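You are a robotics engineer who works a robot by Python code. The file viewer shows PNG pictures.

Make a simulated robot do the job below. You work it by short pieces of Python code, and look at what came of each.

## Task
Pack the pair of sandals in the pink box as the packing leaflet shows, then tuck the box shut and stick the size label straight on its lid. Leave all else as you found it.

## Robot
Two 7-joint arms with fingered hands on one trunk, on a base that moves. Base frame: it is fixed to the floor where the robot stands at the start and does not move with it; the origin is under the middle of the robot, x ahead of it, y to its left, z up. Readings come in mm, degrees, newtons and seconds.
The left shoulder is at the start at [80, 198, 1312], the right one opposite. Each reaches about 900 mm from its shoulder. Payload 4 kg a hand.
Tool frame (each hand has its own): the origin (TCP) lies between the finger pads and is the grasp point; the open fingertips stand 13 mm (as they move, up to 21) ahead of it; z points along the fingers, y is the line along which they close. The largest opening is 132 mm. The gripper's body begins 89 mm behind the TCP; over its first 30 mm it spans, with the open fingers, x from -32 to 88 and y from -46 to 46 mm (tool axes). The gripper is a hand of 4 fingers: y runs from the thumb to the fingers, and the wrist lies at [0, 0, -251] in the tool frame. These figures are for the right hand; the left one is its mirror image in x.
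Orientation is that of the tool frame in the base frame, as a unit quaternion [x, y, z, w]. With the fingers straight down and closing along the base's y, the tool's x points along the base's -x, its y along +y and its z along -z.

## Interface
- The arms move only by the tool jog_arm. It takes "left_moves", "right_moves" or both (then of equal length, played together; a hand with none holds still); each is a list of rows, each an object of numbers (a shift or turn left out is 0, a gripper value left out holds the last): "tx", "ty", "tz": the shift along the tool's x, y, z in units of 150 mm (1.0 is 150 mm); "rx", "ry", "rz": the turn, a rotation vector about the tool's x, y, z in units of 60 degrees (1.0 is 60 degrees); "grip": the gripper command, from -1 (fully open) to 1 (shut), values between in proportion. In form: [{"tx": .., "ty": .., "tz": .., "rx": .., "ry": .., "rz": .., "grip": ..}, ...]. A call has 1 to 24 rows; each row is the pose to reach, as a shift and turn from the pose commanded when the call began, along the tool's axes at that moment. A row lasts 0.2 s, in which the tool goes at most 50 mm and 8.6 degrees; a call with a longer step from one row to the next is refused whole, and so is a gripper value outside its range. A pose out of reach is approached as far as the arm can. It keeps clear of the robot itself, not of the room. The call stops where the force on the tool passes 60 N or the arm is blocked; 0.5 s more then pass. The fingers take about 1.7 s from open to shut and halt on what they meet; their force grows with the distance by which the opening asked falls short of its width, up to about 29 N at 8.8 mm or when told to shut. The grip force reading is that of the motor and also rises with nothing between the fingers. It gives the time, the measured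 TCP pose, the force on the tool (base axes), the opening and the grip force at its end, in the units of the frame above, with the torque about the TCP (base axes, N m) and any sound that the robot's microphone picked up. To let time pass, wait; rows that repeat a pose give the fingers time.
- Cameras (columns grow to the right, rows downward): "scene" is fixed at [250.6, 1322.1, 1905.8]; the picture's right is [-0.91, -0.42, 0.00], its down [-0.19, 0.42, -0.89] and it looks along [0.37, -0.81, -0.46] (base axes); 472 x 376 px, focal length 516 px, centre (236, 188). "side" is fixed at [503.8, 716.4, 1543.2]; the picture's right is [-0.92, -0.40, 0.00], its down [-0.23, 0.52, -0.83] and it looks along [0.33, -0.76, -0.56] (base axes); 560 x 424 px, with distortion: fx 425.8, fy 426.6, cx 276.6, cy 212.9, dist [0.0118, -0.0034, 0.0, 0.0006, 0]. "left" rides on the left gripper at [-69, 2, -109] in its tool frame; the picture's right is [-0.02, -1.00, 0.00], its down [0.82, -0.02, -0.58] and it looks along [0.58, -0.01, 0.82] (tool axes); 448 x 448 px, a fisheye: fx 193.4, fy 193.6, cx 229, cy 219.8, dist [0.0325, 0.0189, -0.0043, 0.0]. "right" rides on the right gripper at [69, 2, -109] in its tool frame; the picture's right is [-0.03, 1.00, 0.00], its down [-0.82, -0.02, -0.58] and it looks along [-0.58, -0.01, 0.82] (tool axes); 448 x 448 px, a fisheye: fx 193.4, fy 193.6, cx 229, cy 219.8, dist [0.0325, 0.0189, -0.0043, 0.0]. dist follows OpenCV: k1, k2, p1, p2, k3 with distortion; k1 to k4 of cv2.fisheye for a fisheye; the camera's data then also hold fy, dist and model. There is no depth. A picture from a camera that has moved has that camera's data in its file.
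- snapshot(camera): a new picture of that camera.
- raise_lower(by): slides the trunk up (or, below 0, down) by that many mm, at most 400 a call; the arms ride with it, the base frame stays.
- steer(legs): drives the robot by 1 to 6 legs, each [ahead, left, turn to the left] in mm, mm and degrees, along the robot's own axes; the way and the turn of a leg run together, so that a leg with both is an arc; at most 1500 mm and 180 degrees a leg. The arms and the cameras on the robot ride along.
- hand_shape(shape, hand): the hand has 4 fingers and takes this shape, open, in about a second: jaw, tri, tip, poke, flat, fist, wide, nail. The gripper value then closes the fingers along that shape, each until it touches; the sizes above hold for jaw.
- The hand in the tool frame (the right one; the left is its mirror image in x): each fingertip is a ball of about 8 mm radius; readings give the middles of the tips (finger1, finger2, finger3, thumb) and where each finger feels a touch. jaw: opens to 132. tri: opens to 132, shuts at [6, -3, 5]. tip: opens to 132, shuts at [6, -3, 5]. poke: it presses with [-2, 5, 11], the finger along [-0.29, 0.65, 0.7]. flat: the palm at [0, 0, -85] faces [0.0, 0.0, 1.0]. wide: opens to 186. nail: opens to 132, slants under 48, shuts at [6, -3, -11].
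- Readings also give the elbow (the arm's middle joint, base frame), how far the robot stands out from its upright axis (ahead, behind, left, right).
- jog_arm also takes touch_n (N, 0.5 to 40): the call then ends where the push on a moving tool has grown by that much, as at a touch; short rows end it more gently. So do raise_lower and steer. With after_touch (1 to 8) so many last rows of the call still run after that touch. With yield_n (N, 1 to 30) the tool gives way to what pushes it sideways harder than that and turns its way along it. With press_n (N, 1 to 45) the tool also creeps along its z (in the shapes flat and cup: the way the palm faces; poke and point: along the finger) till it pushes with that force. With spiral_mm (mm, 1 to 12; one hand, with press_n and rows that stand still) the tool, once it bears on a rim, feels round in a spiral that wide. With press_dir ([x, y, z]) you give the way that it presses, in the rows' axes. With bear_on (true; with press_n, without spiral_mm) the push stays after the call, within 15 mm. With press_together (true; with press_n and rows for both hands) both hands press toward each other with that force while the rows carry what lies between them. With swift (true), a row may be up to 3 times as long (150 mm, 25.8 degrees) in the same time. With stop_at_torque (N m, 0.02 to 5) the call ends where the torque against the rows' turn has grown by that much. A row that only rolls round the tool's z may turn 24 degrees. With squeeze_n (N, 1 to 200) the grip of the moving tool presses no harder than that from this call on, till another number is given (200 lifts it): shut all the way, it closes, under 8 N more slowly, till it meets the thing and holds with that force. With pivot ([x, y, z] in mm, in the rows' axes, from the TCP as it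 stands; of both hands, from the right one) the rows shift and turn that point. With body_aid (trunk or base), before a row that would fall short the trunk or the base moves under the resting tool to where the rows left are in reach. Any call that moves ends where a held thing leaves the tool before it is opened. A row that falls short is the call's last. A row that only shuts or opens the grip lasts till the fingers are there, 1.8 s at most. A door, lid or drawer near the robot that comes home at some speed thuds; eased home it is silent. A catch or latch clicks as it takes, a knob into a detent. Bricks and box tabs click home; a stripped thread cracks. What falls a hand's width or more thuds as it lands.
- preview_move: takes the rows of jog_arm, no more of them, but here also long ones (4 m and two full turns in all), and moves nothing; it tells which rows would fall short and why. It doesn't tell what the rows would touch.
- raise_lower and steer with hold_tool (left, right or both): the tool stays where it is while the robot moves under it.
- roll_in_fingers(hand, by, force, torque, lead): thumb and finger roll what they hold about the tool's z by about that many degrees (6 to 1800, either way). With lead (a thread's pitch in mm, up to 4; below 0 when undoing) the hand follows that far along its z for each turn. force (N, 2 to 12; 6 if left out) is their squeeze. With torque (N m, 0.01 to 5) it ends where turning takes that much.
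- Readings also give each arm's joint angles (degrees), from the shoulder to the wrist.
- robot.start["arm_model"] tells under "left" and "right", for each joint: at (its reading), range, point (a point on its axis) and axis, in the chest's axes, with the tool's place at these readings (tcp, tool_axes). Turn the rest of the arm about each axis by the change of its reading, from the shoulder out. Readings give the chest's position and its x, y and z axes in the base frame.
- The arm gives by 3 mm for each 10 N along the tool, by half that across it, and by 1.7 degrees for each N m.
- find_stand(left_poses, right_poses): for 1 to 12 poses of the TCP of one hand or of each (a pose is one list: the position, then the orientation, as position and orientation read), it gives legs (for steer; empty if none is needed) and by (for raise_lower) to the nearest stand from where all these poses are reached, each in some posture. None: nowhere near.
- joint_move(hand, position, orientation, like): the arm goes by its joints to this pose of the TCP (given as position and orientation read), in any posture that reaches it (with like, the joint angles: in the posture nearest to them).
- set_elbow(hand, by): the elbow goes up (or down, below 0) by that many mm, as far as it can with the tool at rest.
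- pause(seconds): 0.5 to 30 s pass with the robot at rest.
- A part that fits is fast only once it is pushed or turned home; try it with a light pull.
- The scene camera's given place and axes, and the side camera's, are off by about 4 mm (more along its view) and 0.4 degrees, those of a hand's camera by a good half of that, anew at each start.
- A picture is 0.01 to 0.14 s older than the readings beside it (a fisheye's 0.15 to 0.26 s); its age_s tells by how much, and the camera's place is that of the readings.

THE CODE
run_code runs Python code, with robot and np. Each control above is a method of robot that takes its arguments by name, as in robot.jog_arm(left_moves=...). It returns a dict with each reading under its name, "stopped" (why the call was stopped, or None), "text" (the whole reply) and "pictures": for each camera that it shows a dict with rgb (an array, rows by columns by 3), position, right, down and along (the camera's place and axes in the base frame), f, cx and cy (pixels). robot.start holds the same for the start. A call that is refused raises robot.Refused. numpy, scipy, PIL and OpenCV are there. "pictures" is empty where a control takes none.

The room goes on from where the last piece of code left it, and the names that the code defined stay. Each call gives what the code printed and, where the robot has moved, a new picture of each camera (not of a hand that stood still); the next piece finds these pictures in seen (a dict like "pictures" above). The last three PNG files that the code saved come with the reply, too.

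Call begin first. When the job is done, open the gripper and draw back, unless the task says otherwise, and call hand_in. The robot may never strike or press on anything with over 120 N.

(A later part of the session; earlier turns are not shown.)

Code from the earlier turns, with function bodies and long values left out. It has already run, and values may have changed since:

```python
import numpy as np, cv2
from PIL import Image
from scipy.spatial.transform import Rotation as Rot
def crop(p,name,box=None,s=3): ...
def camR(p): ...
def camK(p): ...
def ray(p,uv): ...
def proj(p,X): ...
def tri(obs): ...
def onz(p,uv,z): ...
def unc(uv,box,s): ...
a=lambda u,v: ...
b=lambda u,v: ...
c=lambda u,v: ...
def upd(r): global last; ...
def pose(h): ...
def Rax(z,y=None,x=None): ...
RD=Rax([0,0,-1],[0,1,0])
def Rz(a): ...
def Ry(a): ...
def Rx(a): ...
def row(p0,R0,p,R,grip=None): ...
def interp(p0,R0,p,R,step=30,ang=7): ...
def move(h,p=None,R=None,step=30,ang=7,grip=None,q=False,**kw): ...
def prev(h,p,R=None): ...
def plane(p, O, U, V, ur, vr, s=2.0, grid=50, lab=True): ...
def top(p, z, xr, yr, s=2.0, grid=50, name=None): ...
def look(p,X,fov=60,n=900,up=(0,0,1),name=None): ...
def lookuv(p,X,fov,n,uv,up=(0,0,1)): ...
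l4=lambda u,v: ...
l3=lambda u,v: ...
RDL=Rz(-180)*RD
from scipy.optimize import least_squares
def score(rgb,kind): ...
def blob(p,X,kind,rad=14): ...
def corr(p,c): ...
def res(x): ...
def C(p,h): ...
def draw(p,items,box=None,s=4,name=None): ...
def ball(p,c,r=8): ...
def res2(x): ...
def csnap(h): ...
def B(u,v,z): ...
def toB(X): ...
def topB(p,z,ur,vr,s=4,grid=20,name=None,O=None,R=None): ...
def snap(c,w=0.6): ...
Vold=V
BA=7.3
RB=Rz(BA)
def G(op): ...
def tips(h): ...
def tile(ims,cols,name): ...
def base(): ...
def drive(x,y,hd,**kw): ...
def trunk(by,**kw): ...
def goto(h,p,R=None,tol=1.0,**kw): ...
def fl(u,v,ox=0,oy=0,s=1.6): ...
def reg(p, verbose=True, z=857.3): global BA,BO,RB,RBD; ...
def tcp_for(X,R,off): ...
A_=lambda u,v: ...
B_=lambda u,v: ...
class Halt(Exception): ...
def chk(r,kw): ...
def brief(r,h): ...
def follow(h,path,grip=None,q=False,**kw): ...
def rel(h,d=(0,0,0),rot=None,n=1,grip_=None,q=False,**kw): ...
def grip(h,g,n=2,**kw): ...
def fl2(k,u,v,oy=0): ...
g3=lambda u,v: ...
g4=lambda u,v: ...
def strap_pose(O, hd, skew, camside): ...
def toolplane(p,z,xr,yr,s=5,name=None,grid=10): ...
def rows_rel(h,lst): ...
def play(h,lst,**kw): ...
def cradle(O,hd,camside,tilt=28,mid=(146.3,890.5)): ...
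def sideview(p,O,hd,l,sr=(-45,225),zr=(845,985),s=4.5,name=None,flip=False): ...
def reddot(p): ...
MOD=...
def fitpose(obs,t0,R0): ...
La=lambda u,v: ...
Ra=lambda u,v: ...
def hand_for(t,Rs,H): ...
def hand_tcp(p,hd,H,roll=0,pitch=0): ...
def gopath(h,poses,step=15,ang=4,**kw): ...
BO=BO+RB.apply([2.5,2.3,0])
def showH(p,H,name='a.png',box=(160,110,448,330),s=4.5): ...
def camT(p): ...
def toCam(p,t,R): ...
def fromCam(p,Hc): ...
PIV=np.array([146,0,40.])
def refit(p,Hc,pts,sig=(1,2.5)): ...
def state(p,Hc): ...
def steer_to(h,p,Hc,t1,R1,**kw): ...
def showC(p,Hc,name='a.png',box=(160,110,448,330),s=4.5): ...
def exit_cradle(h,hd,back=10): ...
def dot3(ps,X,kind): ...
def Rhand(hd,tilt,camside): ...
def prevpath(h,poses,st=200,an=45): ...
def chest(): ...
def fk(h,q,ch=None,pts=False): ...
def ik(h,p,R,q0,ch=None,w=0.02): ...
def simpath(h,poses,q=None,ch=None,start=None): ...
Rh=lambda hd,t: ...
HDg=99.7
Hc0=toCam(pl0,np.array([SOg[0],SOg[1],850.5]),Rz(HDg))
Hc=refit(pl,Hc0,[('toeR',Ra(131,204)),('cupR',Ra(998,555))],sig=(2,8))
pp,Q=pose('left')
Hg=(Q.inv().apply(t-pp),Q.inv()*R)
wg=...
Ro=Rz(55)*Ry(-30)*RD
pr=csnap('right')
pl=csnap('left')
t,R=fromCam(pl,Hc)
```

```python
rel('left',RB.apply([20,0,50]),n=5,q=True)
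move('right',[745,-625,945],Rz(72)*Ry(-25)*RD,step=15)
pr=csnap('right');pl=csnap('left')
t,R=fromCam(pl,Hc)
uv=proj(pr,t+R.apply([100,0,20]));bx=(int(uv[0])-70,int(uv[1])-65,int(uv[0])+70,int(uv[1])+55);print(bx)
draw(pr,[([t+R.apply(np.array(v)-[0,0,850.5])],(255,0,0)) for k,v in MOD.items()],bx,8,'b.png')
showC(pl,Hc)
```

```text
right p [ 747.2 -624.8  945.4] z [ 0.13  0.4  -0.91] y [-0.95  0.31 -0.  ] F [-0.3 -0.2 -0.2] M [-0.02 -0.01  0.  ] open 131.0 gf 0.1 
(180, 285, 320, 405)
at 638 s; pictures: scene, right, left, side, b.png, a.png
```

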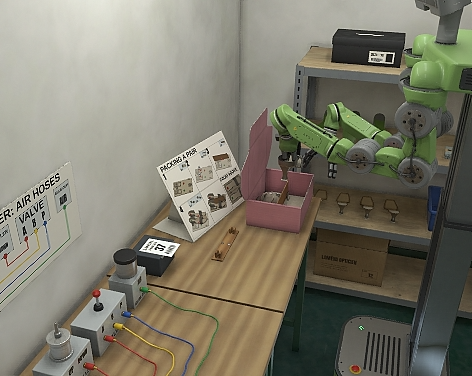

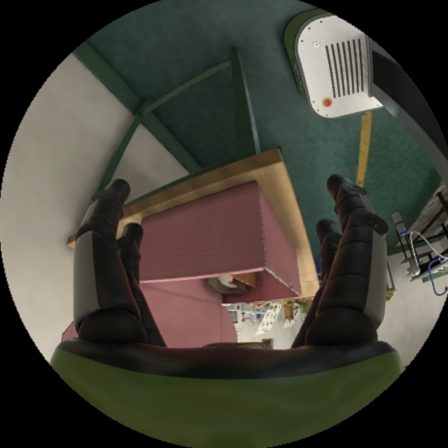

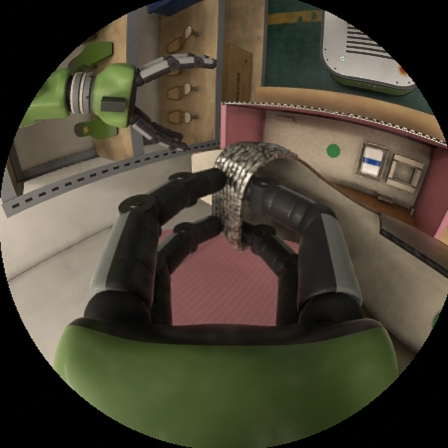

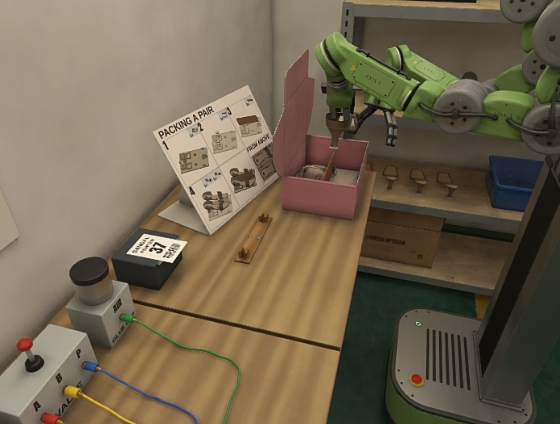

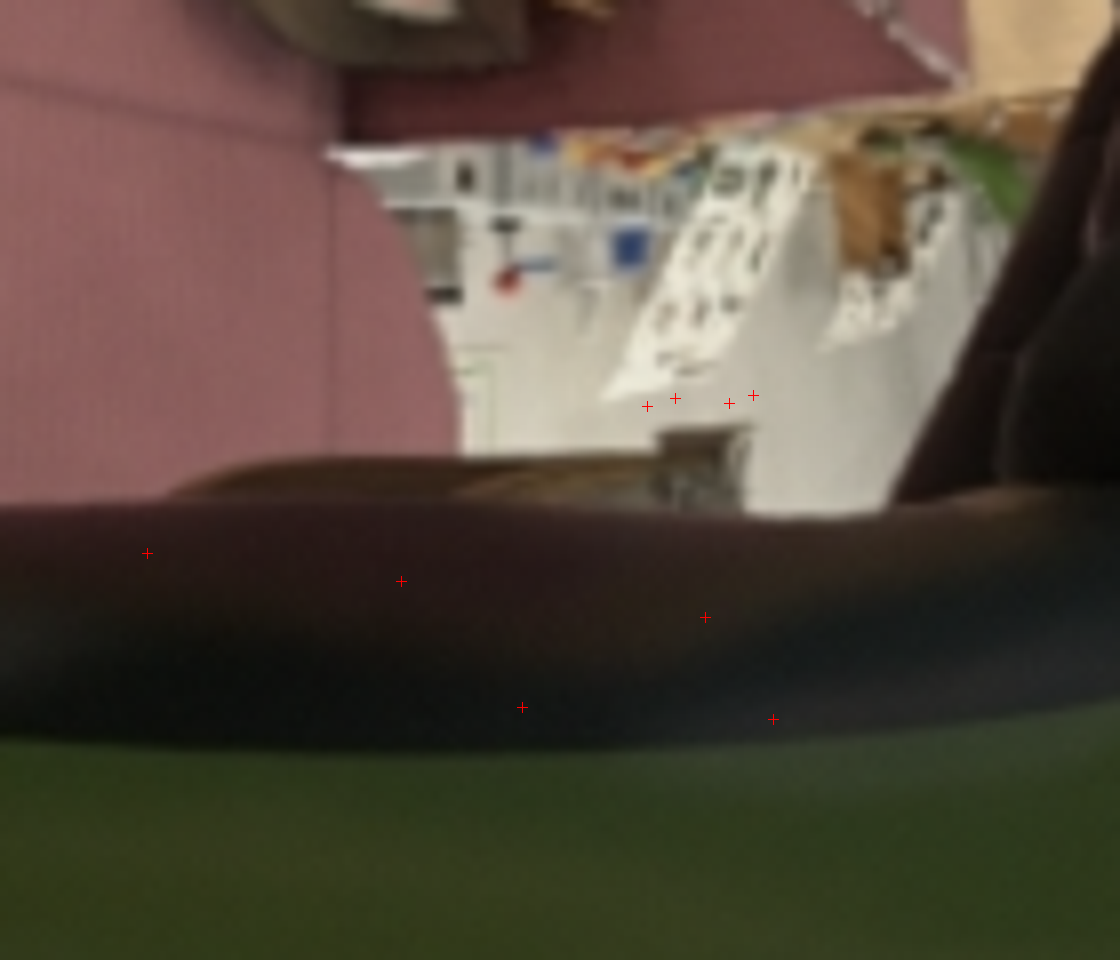

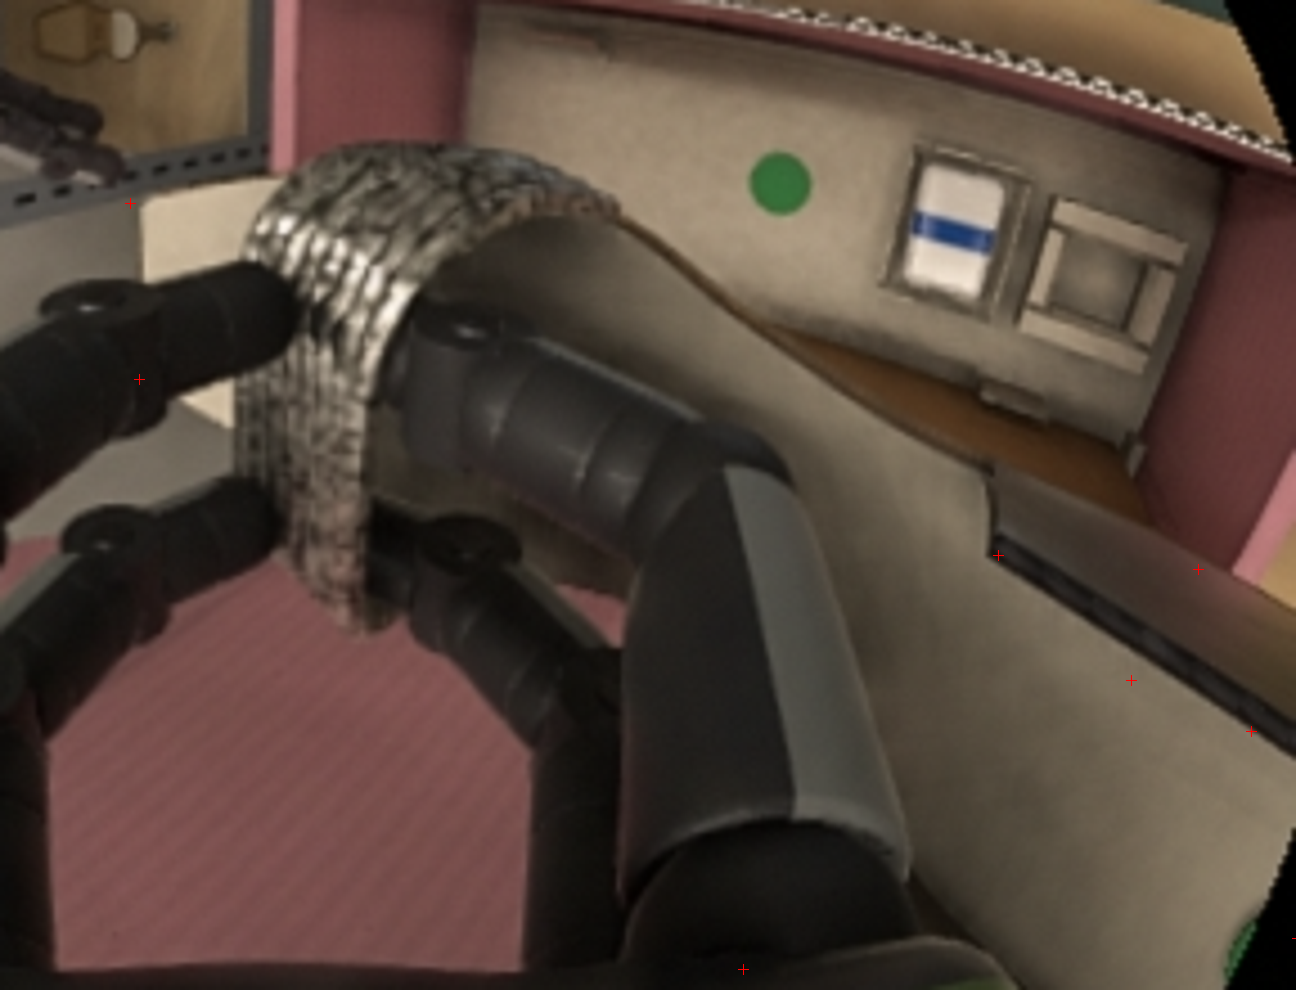

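```python
def refit2(p,Hc,obs,sig=(1.5,3)):
    t0,R0=fromCam(p,Hc);pv=t0+R0.apply(PIV)
    def mk(x):
        R=R0*Rot.from_rotvec(np.radians(x[3:]));return pv+x[:3]-R.apply(PIV),R
    def f(x):
        t,R=mk(x)
        return np.concatenate([(proj(q,t+R.apply(np.array(MOD[k])-[0,0,850.5]))-np.array(uv))/.6 for q,k,uv in obs]+[x[:3]/sig[0],x[3:]/np.array([1.5,sig[1],1.5])])
    s=least_squares(f,np.zeros(6));print('dx',s.x,'res',f(s.x)[:-6]*.6)
    return toCam(p,*mk(s.x))
Rb=lambda u,v:unc((u,v),bx,8)
Hc=refit2(pl,Hc,[(pl,'toeR',Ra(141,207)),(pl,'cupR',Ra(990,557)),(pr,'hFL',Rb(655,431)),(pr,'hBR',Rb(752,425))])
state(pl,Hc)
move('right',[790,-690,1020],Rz(30)*RD,q=True)
Rt=Rz(BA-90)*Ry(0.5)
steer_to('left',pl,Hc,B(-50,108,857.3+128),Rt,step=10,ang=2)
p=csnap('left');state(p,Hc);showC(p,Hc)
topB(p,857.3,(-110,20),(-140,160),4,name='b.png')
```

```text
dx [-0.08  0.04  1.11  1.22  2.37  0.46] res [ 0.11 -0.1  -0.05  0.05 -0.49  0.03  0.68 -0.37]
heel [ -30.52  114.08 1047.96] ball [ -29.08  -38.77 1041.37] ypr [0.54 2.47 1.1 ]
left p [ 778.2 -436.3 1027.8] z [-0.01 -0.63 -0.77] y [ 0.11 -0.77  0.63] F [ 0.4 -0.1 -2.6] M [-0.13 -0.04  0.01] open 8.8 gf 9.6 
    touch [[-15.9, 4.2, 9.0], [18.0, 4.9, 7.7], [20.4, -2.7, -0.1], [-18.5, -4.7, 2.0]]
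heel [-48.46 109.49 985.01] ball [-48.22 -43.5  983.13] ypr [ 0.09  0.7  -0.13]
at 642 s; pictures: scene, right, left, side, a.png, b.png
```

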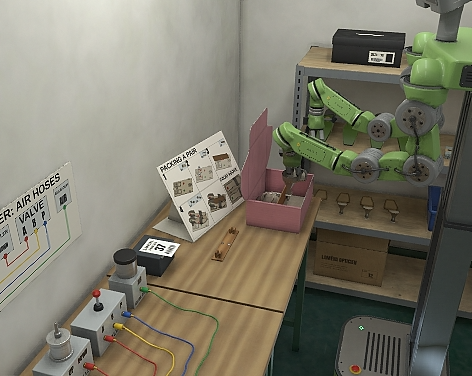

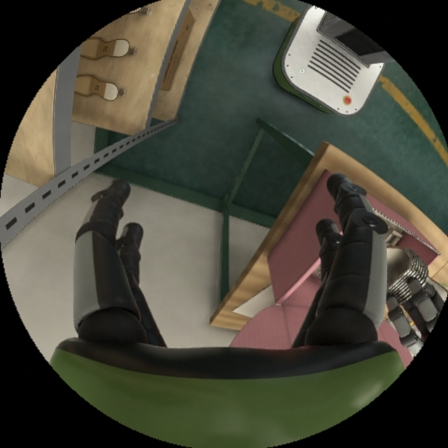

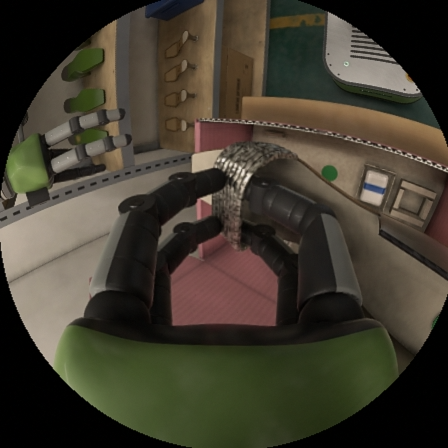

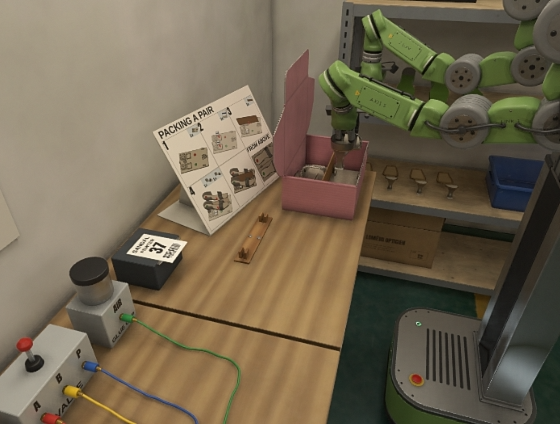

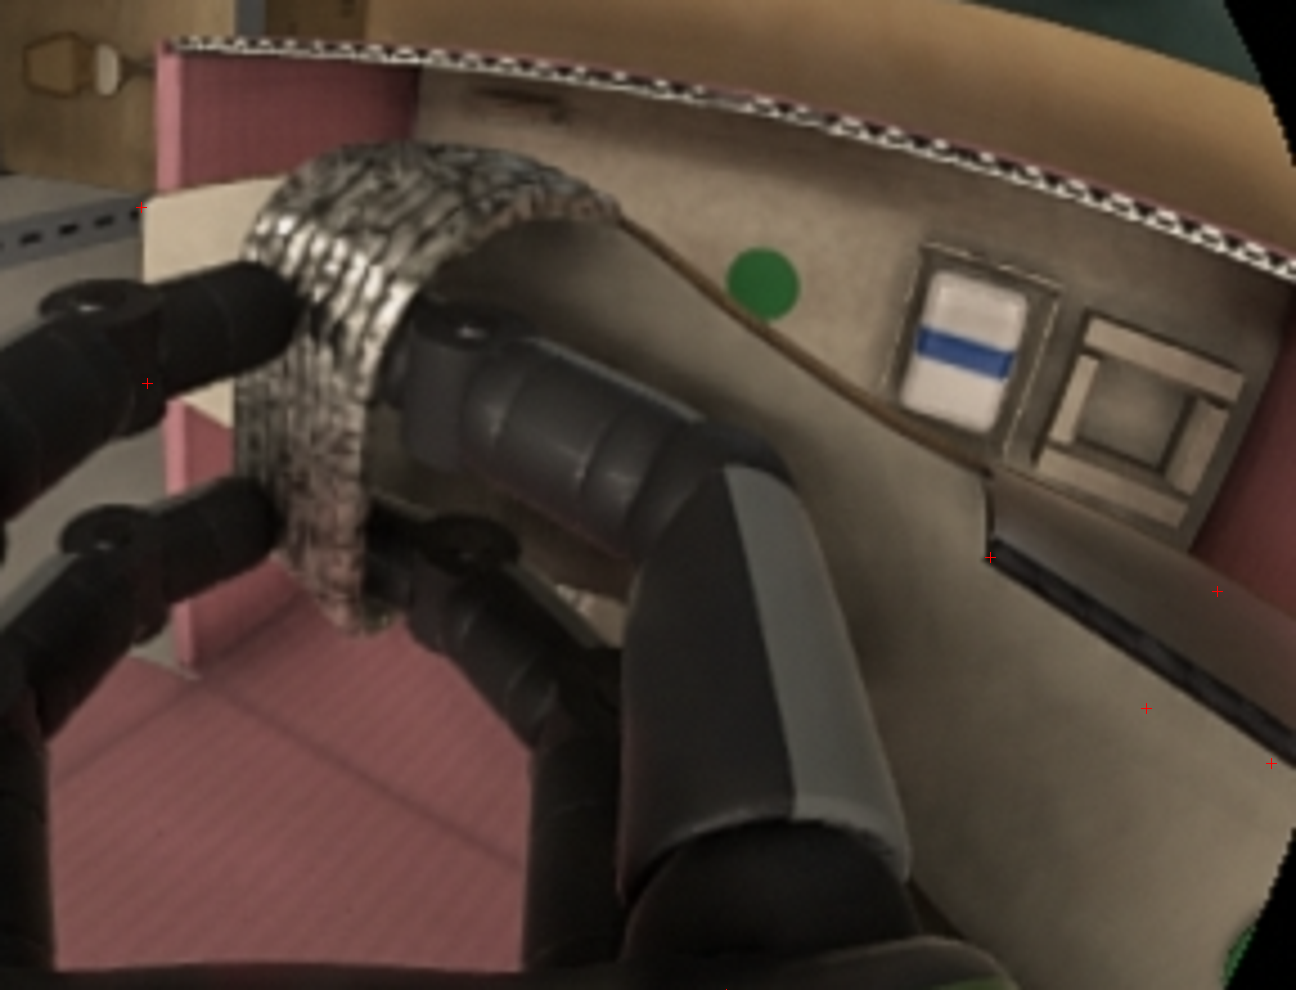

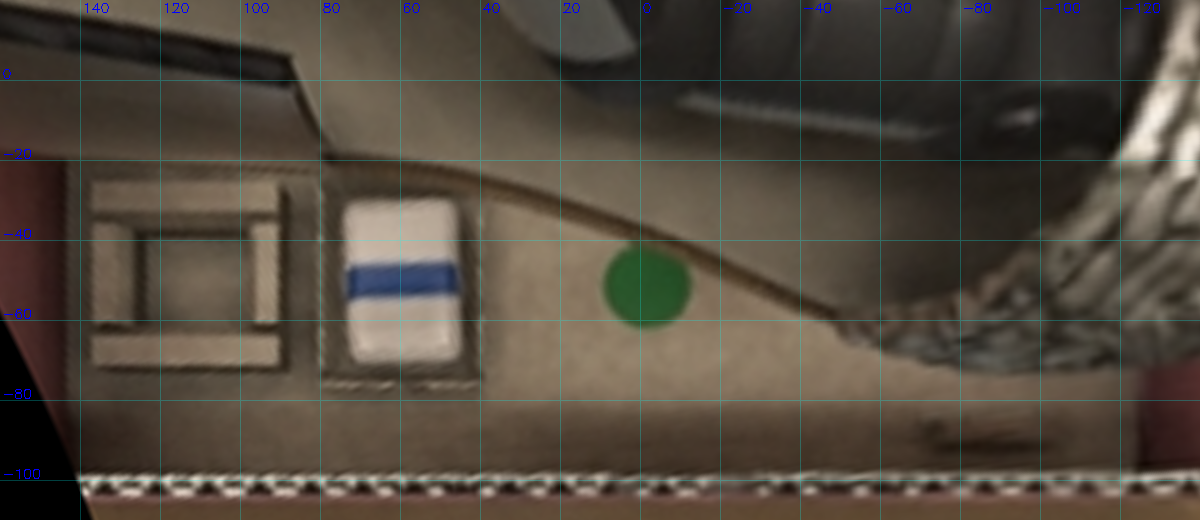

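```python
BO=BO+RB.apply([-1.2,-1.4,0])
steer_to('left',p,Hc,B(-50,108.3,857.3+110),Rz(BA-90)*Ry(-0.3),step=6,ang=2)
r=rel('left',[0,0,-88],n=22,touch_n=3)
p=csnap('left');state(p,Hc);showC(p,Hc)
topB(p,857.3,(-110,20),(-140,160),4,name='b.png');print(toB(p['position']))
```

```text
left p [ 774.2 -436.3 1013.3] z [ 0.   -0.65 -0.76] y [ 0.11 -0.76  0.64] F [ 0.6 -0.6 -0.9] M [-0.11 -0.01  0.02] open 8.8 gf 10.3 
    touch [[-16.1, 3.7, 9.2], [18.1, 5.3, 6.7], [19.6, -2.9, -0.1], [-19.2, -5.4, 2.4]]
left p [ 773.8 -436.   924.8] z [ 0.   -0.65 -0.76] y [ 0.11 -0.76  0.64] F [-0.1 -1.4 -2.3] M [-0.16 -0.04  0.02] open 9.1 gf 10.0 
    touch [[-14.4, 5.0, 8.8], [17.8, 6.1, 8.9], [20.0, -2.8, -0.4], [-19.0, -4.8, 0.8]]
heel [-51.46 112.65 878.09] ball [-51.01 -40.34 879.7 ] ypr [ 0.17 -0.6   0.06]
[-111.05   39.8  1012.71]
at 649 s; pictures: scene, left, side, a.png, b.png
```

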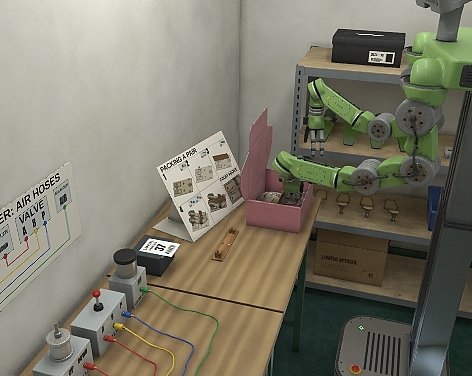

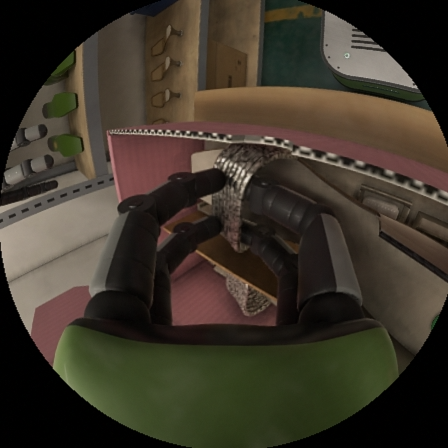

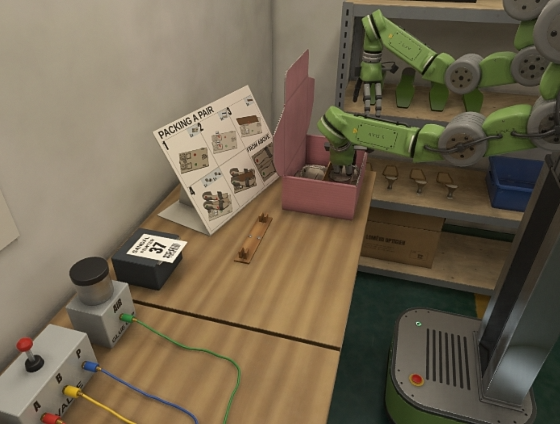

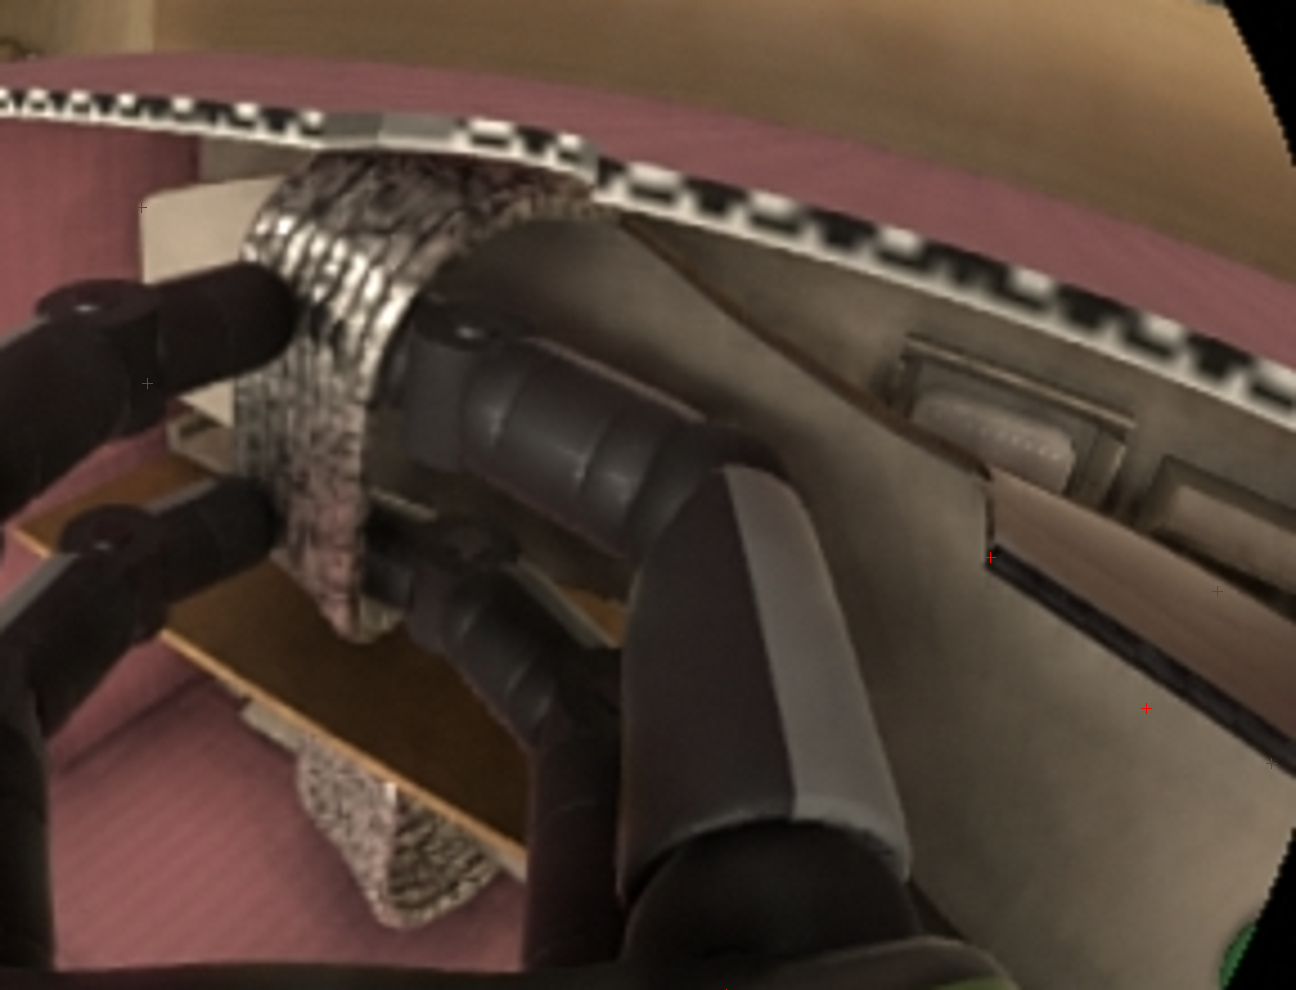

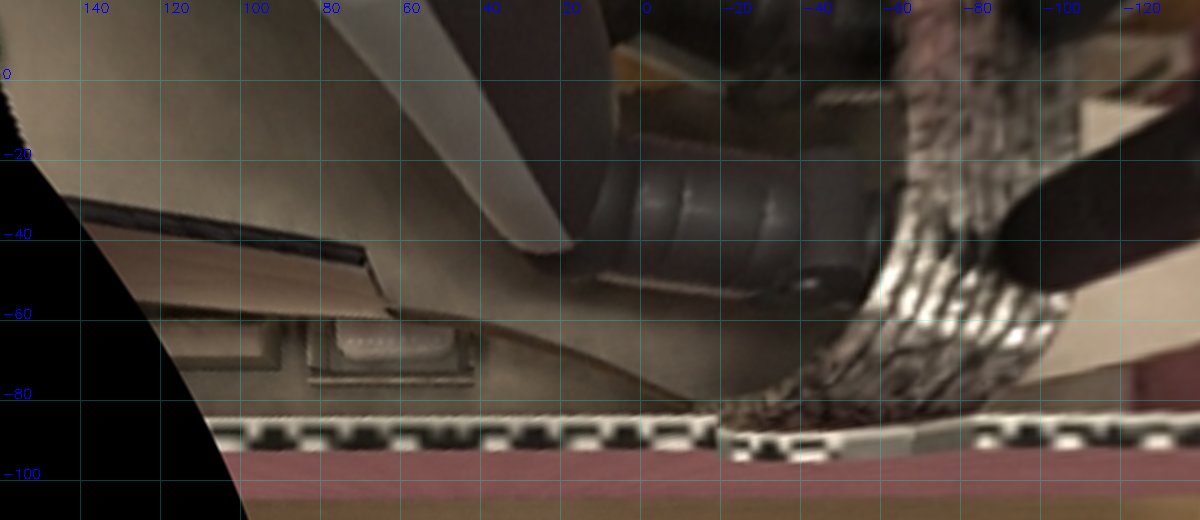

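```python
rel('left',RB.apply([1.4,0.2,0]),q=True)
r=rel('left',[0,0,-27],n=22,touch_n=3.5)
p=csnap('left');state(p,Hc);showC(p,Hc)
```

```text
left p [ 776.2 -435.   901.1] z [-0.   -0.65 -0.76] y [ 0.11 -0.76  0.64] F [0.8 0.2 0.4] M [-0.11 -0.02  0.  ] open 9.3 gf 9.8 STOP: stopped in row 22 (left hand): the force on the tool changed by as much as was asked; the commanded pose now l
    touch [[-17.1, 4.3, 7.1], [17.8, 4.6, 6.4], [20.0, -1.7, -0.3], [-20.2, -4.0, 1.2]]
heel [-49.58 111.22 855.27] ball [-49.22 -41.77 856.93] ypr [ 0.13 -0.62  0.06]
at 655 s; pictures: scene, left, side, a.png
```

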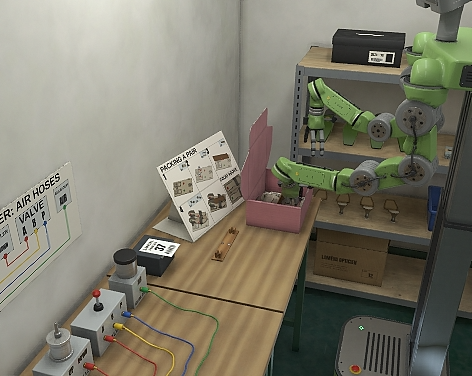

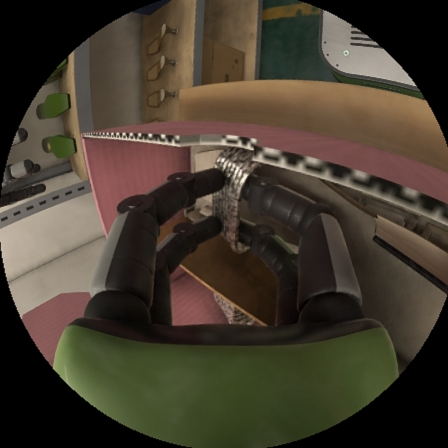

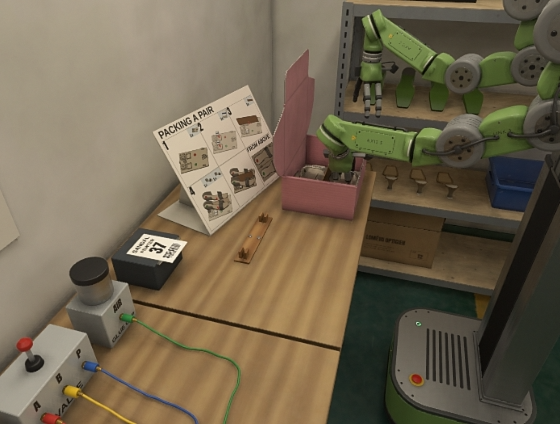

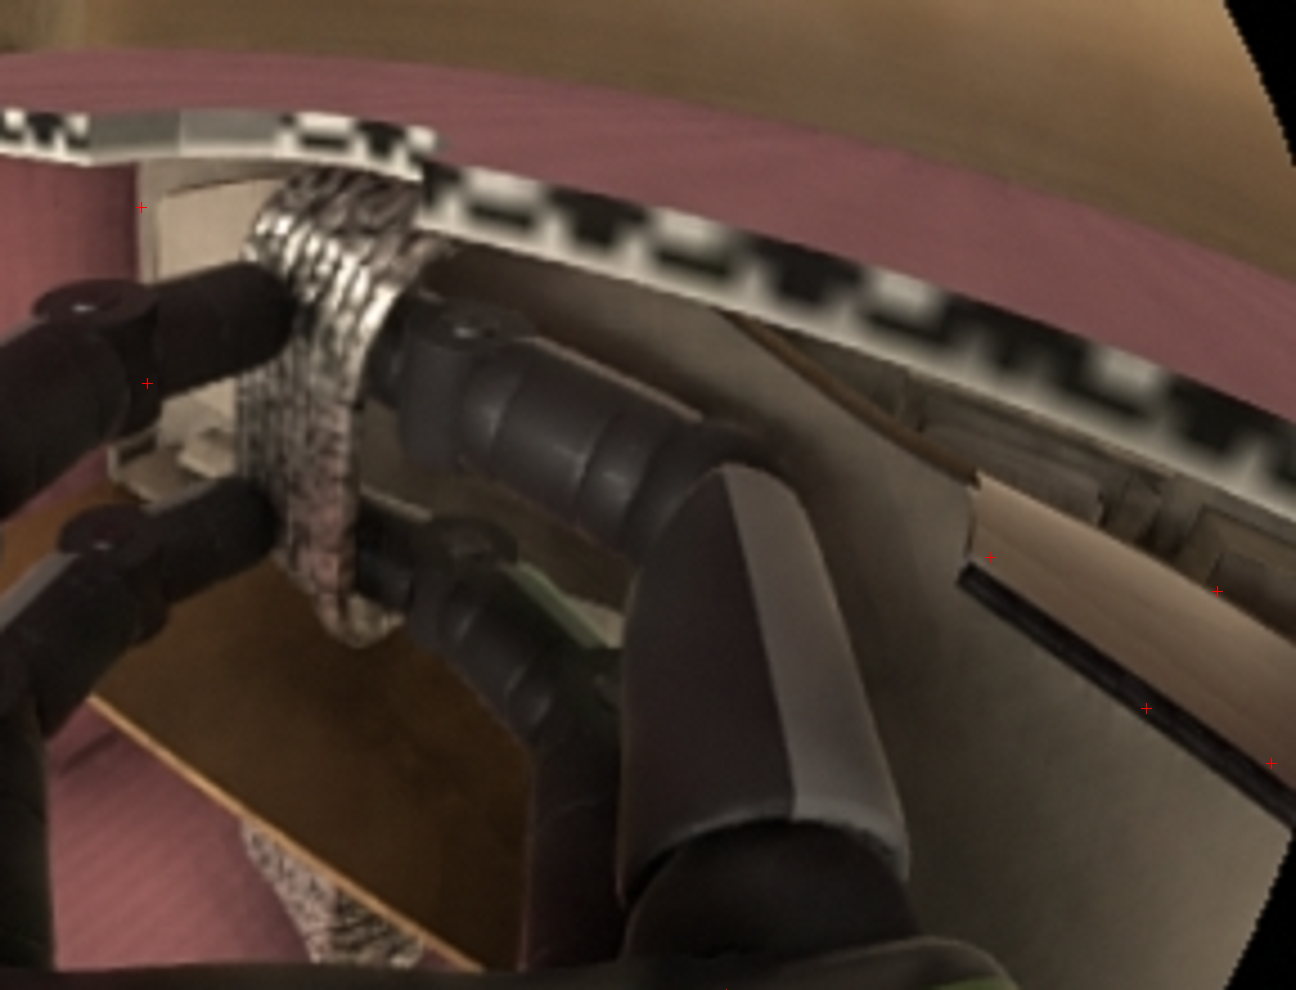

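```python
H2=refit2(p,Hc,[(p,'toeR',Ra(160,197)),(p,'cupR',Ra(957,582))],sig=(1,4));state(p,H2)
grip('left',G(9),2);grip('left',G(13),2);grip('left',G(20),2)
p=csnap('left');showC(p,Hc)
```

```text
dx [-0.55 -0.74 -0.21 -0.4   3.41 -0.5 ] res [0.   0.21 0.06 0.04]
heel [-49.16 112.76 863.96] ball [-50.17 -40.05 856.53] ypr [-0.38  2.78 -0.36]
left p [ 776.2 -434.7  901.5] z [-0.   -0.65 -0.76] y [ 0.11 -0.76  0.64] F [ 0.2 -0.1  1.3] M [-0.02 -0.03  0.01] open 8.3 gf 0.1 
    touch [[-16.9, 2.9, 6.8], [16.7, 5.2, 6.8], [20.2, -3.1, -0.3], [-20.2, -3.9, 2.3]]
left p [ 776.1 -435.1  901.3] z [-0.   -0.65 -0.76] y [ 0.11 -0.76  0.64] F [-0.9 -0.5  1.3] M [-0.05 -0.05 -0.01] open 11.8 gf 4.0 
    touch [[-16.7, 2.8, 7.9], [18.2, 4.2, 5.5], [19.9, -3.9, 1.0], [-19.9, -5.1, 0.6]]
left p [ 776.  -434.8  900.9] z [-0.   -0.65 -0.76] y [ 0.11 -0.76  0.64] F [ 0.2 -0.5 -0.6] M [-0.01  0.   -0.01] open 18.4 gf 0.1
at 659 s; pictures: scene, left, side, a.png
```

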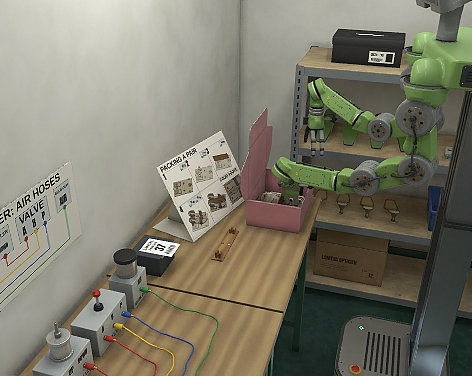

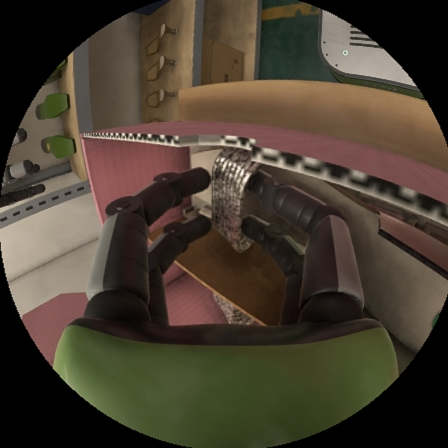

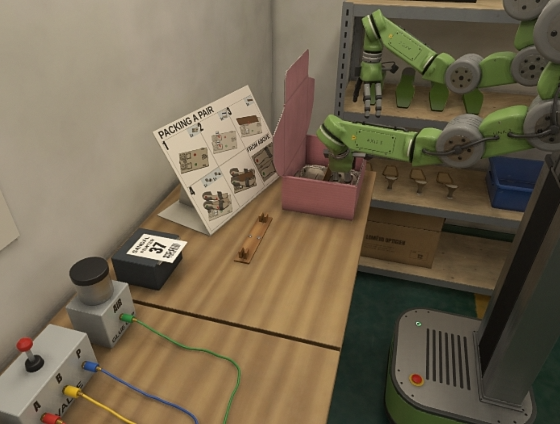

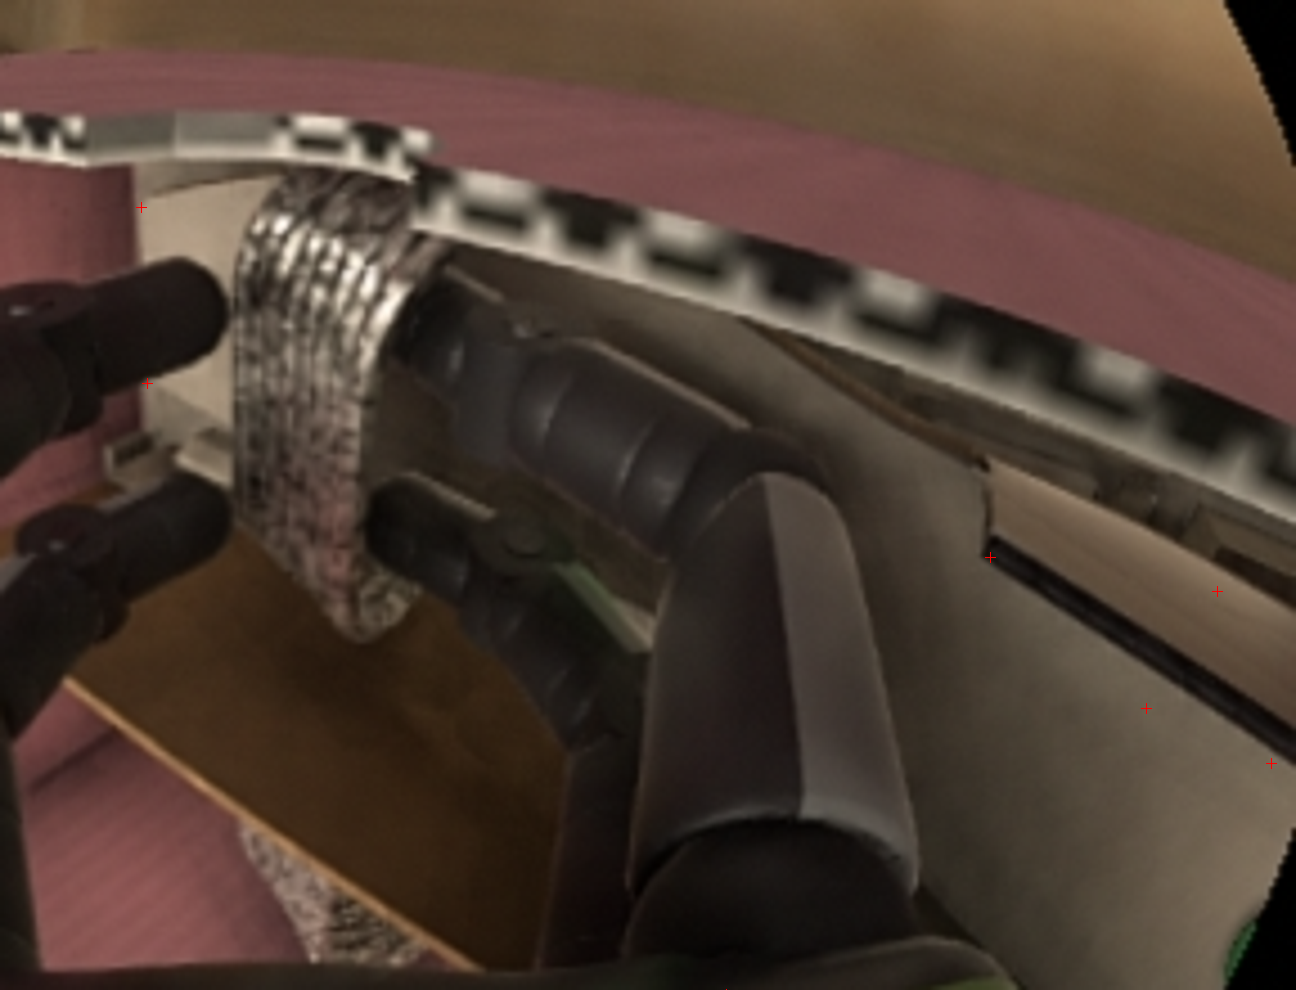

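```python
exit_cradle('left',BA-90,back=12)
rel('left',RB.apply([5,0,80]),n=5,q=True)
RBL=RB*RDL
move('left',B(-10,10,1020),RBL,q=True)
grip('left',-1)
goto('left',B(30,10,1020),RBL);p=csnap('left')
goto('left',B(-20,130,1020),RBL);p2=csnap('left')
for nm,X,k in(('red',B(50,108,916),'r'),('green',B(-50,108,916),'g')):
    try:
        X,e=dot3([p,p2],X,k);print(nm,toB(X),e)
    except Exception as ex:print(nm,ex)
tile([topB(p,z,(-115,115),(-145,165),3.5) for z in(867,916.2)],1,'a.png')
```

```text
left p [ 776.1 -435.2  901.3] z [-0.02 -0.47 -0.88] y [ 0.12 -0.88  0.47] F [ 0.4 -0.2 -0.6] M [ 0.02  0.   -0.03] open 20.0 gf 0.0 
left p [ 772.6 -416.8  908.3] z [-0.02 -0.47 -0.88] y [ 0.12 -0.88  0.47] F [ 0.2 -1.   0.2] M [0.03 0.   0.04] open 20.0 gf 0.1 
    touch [None, None, [25.0, -52.1, -44.7], None]
left p [ 772.9 -416.9  943.7] z [-0.02 -0.47 -0.88] y [ 0.12 -0.88  0.47] F [-0.3 -0.1 -1.2] M [0.02 0.02 0.01] open 19.8 gf 0.0 
left p [ 810.2 -388.3 1019.8] z [ 0. -0. -1.] y [ 0.13 -0.99  0.  ] F [-0.5  0.1 -0.1] M [-0.02 -0.01  0.02] open 130.6 gf 0.1 
left p [ 850.1 -383.3 1019.9] z [-0.  0. -1.] y [ 0.12 -0.99 -0.  ] F [-0.2  0.7 -0.2] M [-0.01 -0.02  0.02] open 130.6 gf 0.1 
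left p [ 784.6 -269.8 1019.7] z [ 0.  0. -1.] y [ 0.12 -0.99 -0.  ] F [-0.1  0.4 -0.4] M [-0.01 -0.03 -0.01] open 130.6 gf 0.1 
red [ 47.03 109.56 915.36] [0.56 0.56]
green [-52.25 109.7  915.13] [0.49 0.49]
at 675 s; pictures: scene, left, side, a.png
```

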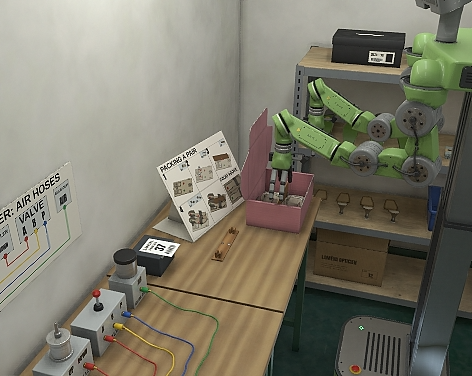

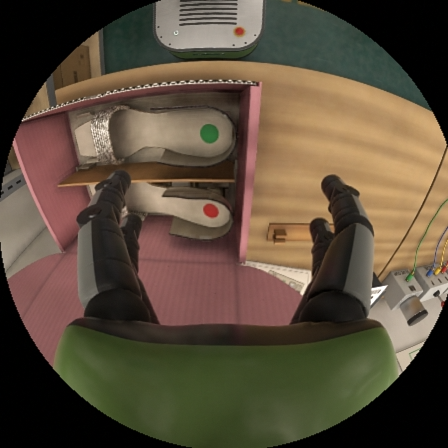

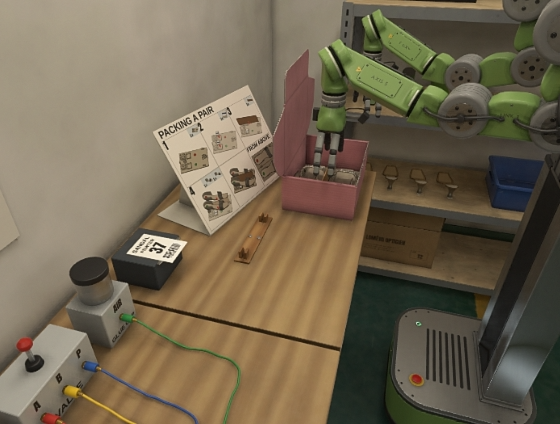

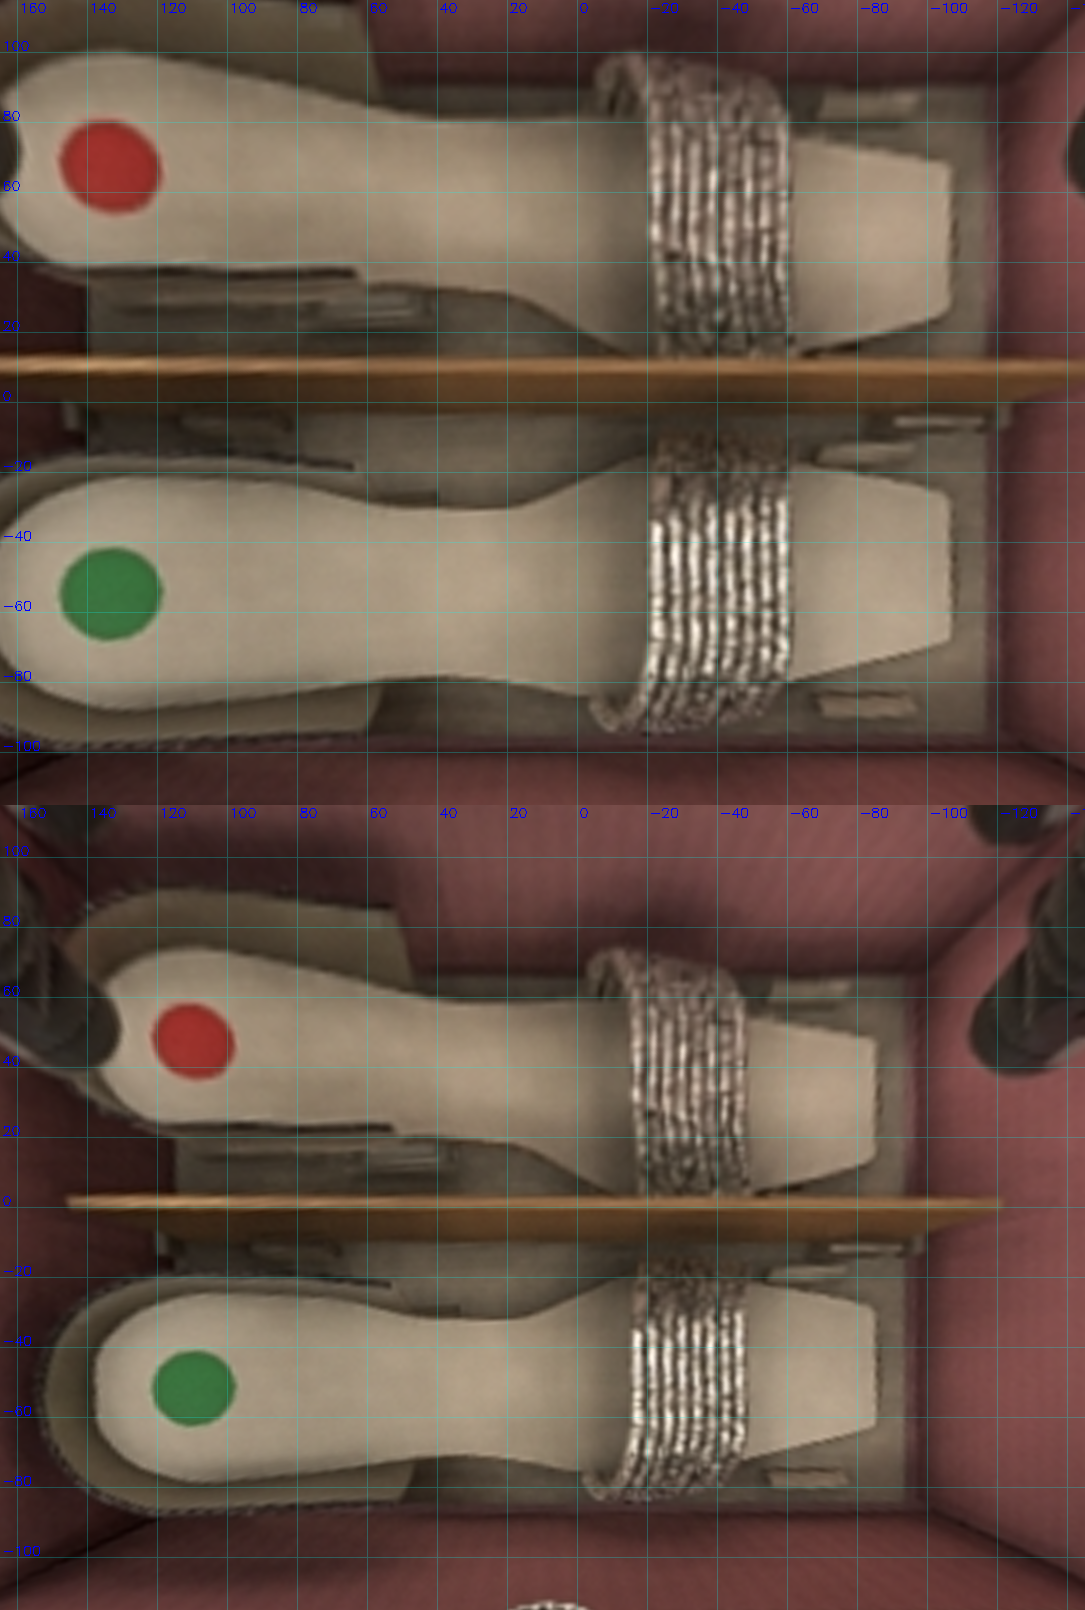

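```python
BO=BO+RB.apply([-1,0.8,0])
Rf=RB*Ry(-50)*RDL
prevpath('left',[(B(-40,60,1090),RB*Ry(-20)*RDL),(B(0,10,1110),Rf)])
gopath('left',[(B(-40,60,1090),RB*Ry(-20)*RDL),(B(0,10,1110),Rf)],step=25,ang=6)
LID={};LID['a']=p=csnap('left');print(toB(p['position']))
def frontB(p,u,vr=(-240,260),zr=(930,1290),s=2.8,name=None):
    im=plane(p,B(u,0,0),RB.apply([0,-1,0]),[0,0,-1],(-vr[1],-vr[0]),(-zr[1],-zr[0]),s).copy();ov=im.copy()
    for y in range(int(np.ceil(vr[0]/20))*20,vr[1],20):
        x=int((vr[1]-y)*s);cv2.line(ov,(x,0),(x,im.shape[0]),(0,255,255),1)
        for I in(im,ov):cv2.putText(I,str(y),(x+2,12),0,.45,(0,0,255),1)
    for z in range(int(np.ceil(zr[0]/20))*20,zr[1],20):
        v=int((zr[1]-z)*s);cv2.line(ov,(0,v),(im.shape[1],v),(0,255,255),1)
        for I in(im,ov):cv2.putText(I,str(z),(2,v-2),0,.45,(0,0,255),1)
    im=cv2.addWeighted(im,.8,ov,.2,0)
    if name: Image.fromarray(im).save(name)
    return im
frontB(p,98,name='a.png')
frontB(C(Vold['r0'],'right'),98,name='b.png')
```

```text
[1, 2] every row is in reach
left p [ 818.5 -385.3 1109.5] z [ 0.76  0.1  -0.65] y [ 0.13 -0.99  0.  ] F [-0.8  0.   0.1] M [0.02 0.01 0.02] open 130.6 gf 0.0 
[-127.15    8.71 1128.39]
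at 679 s; pictures: scene, left, side, a.png, b.png
```

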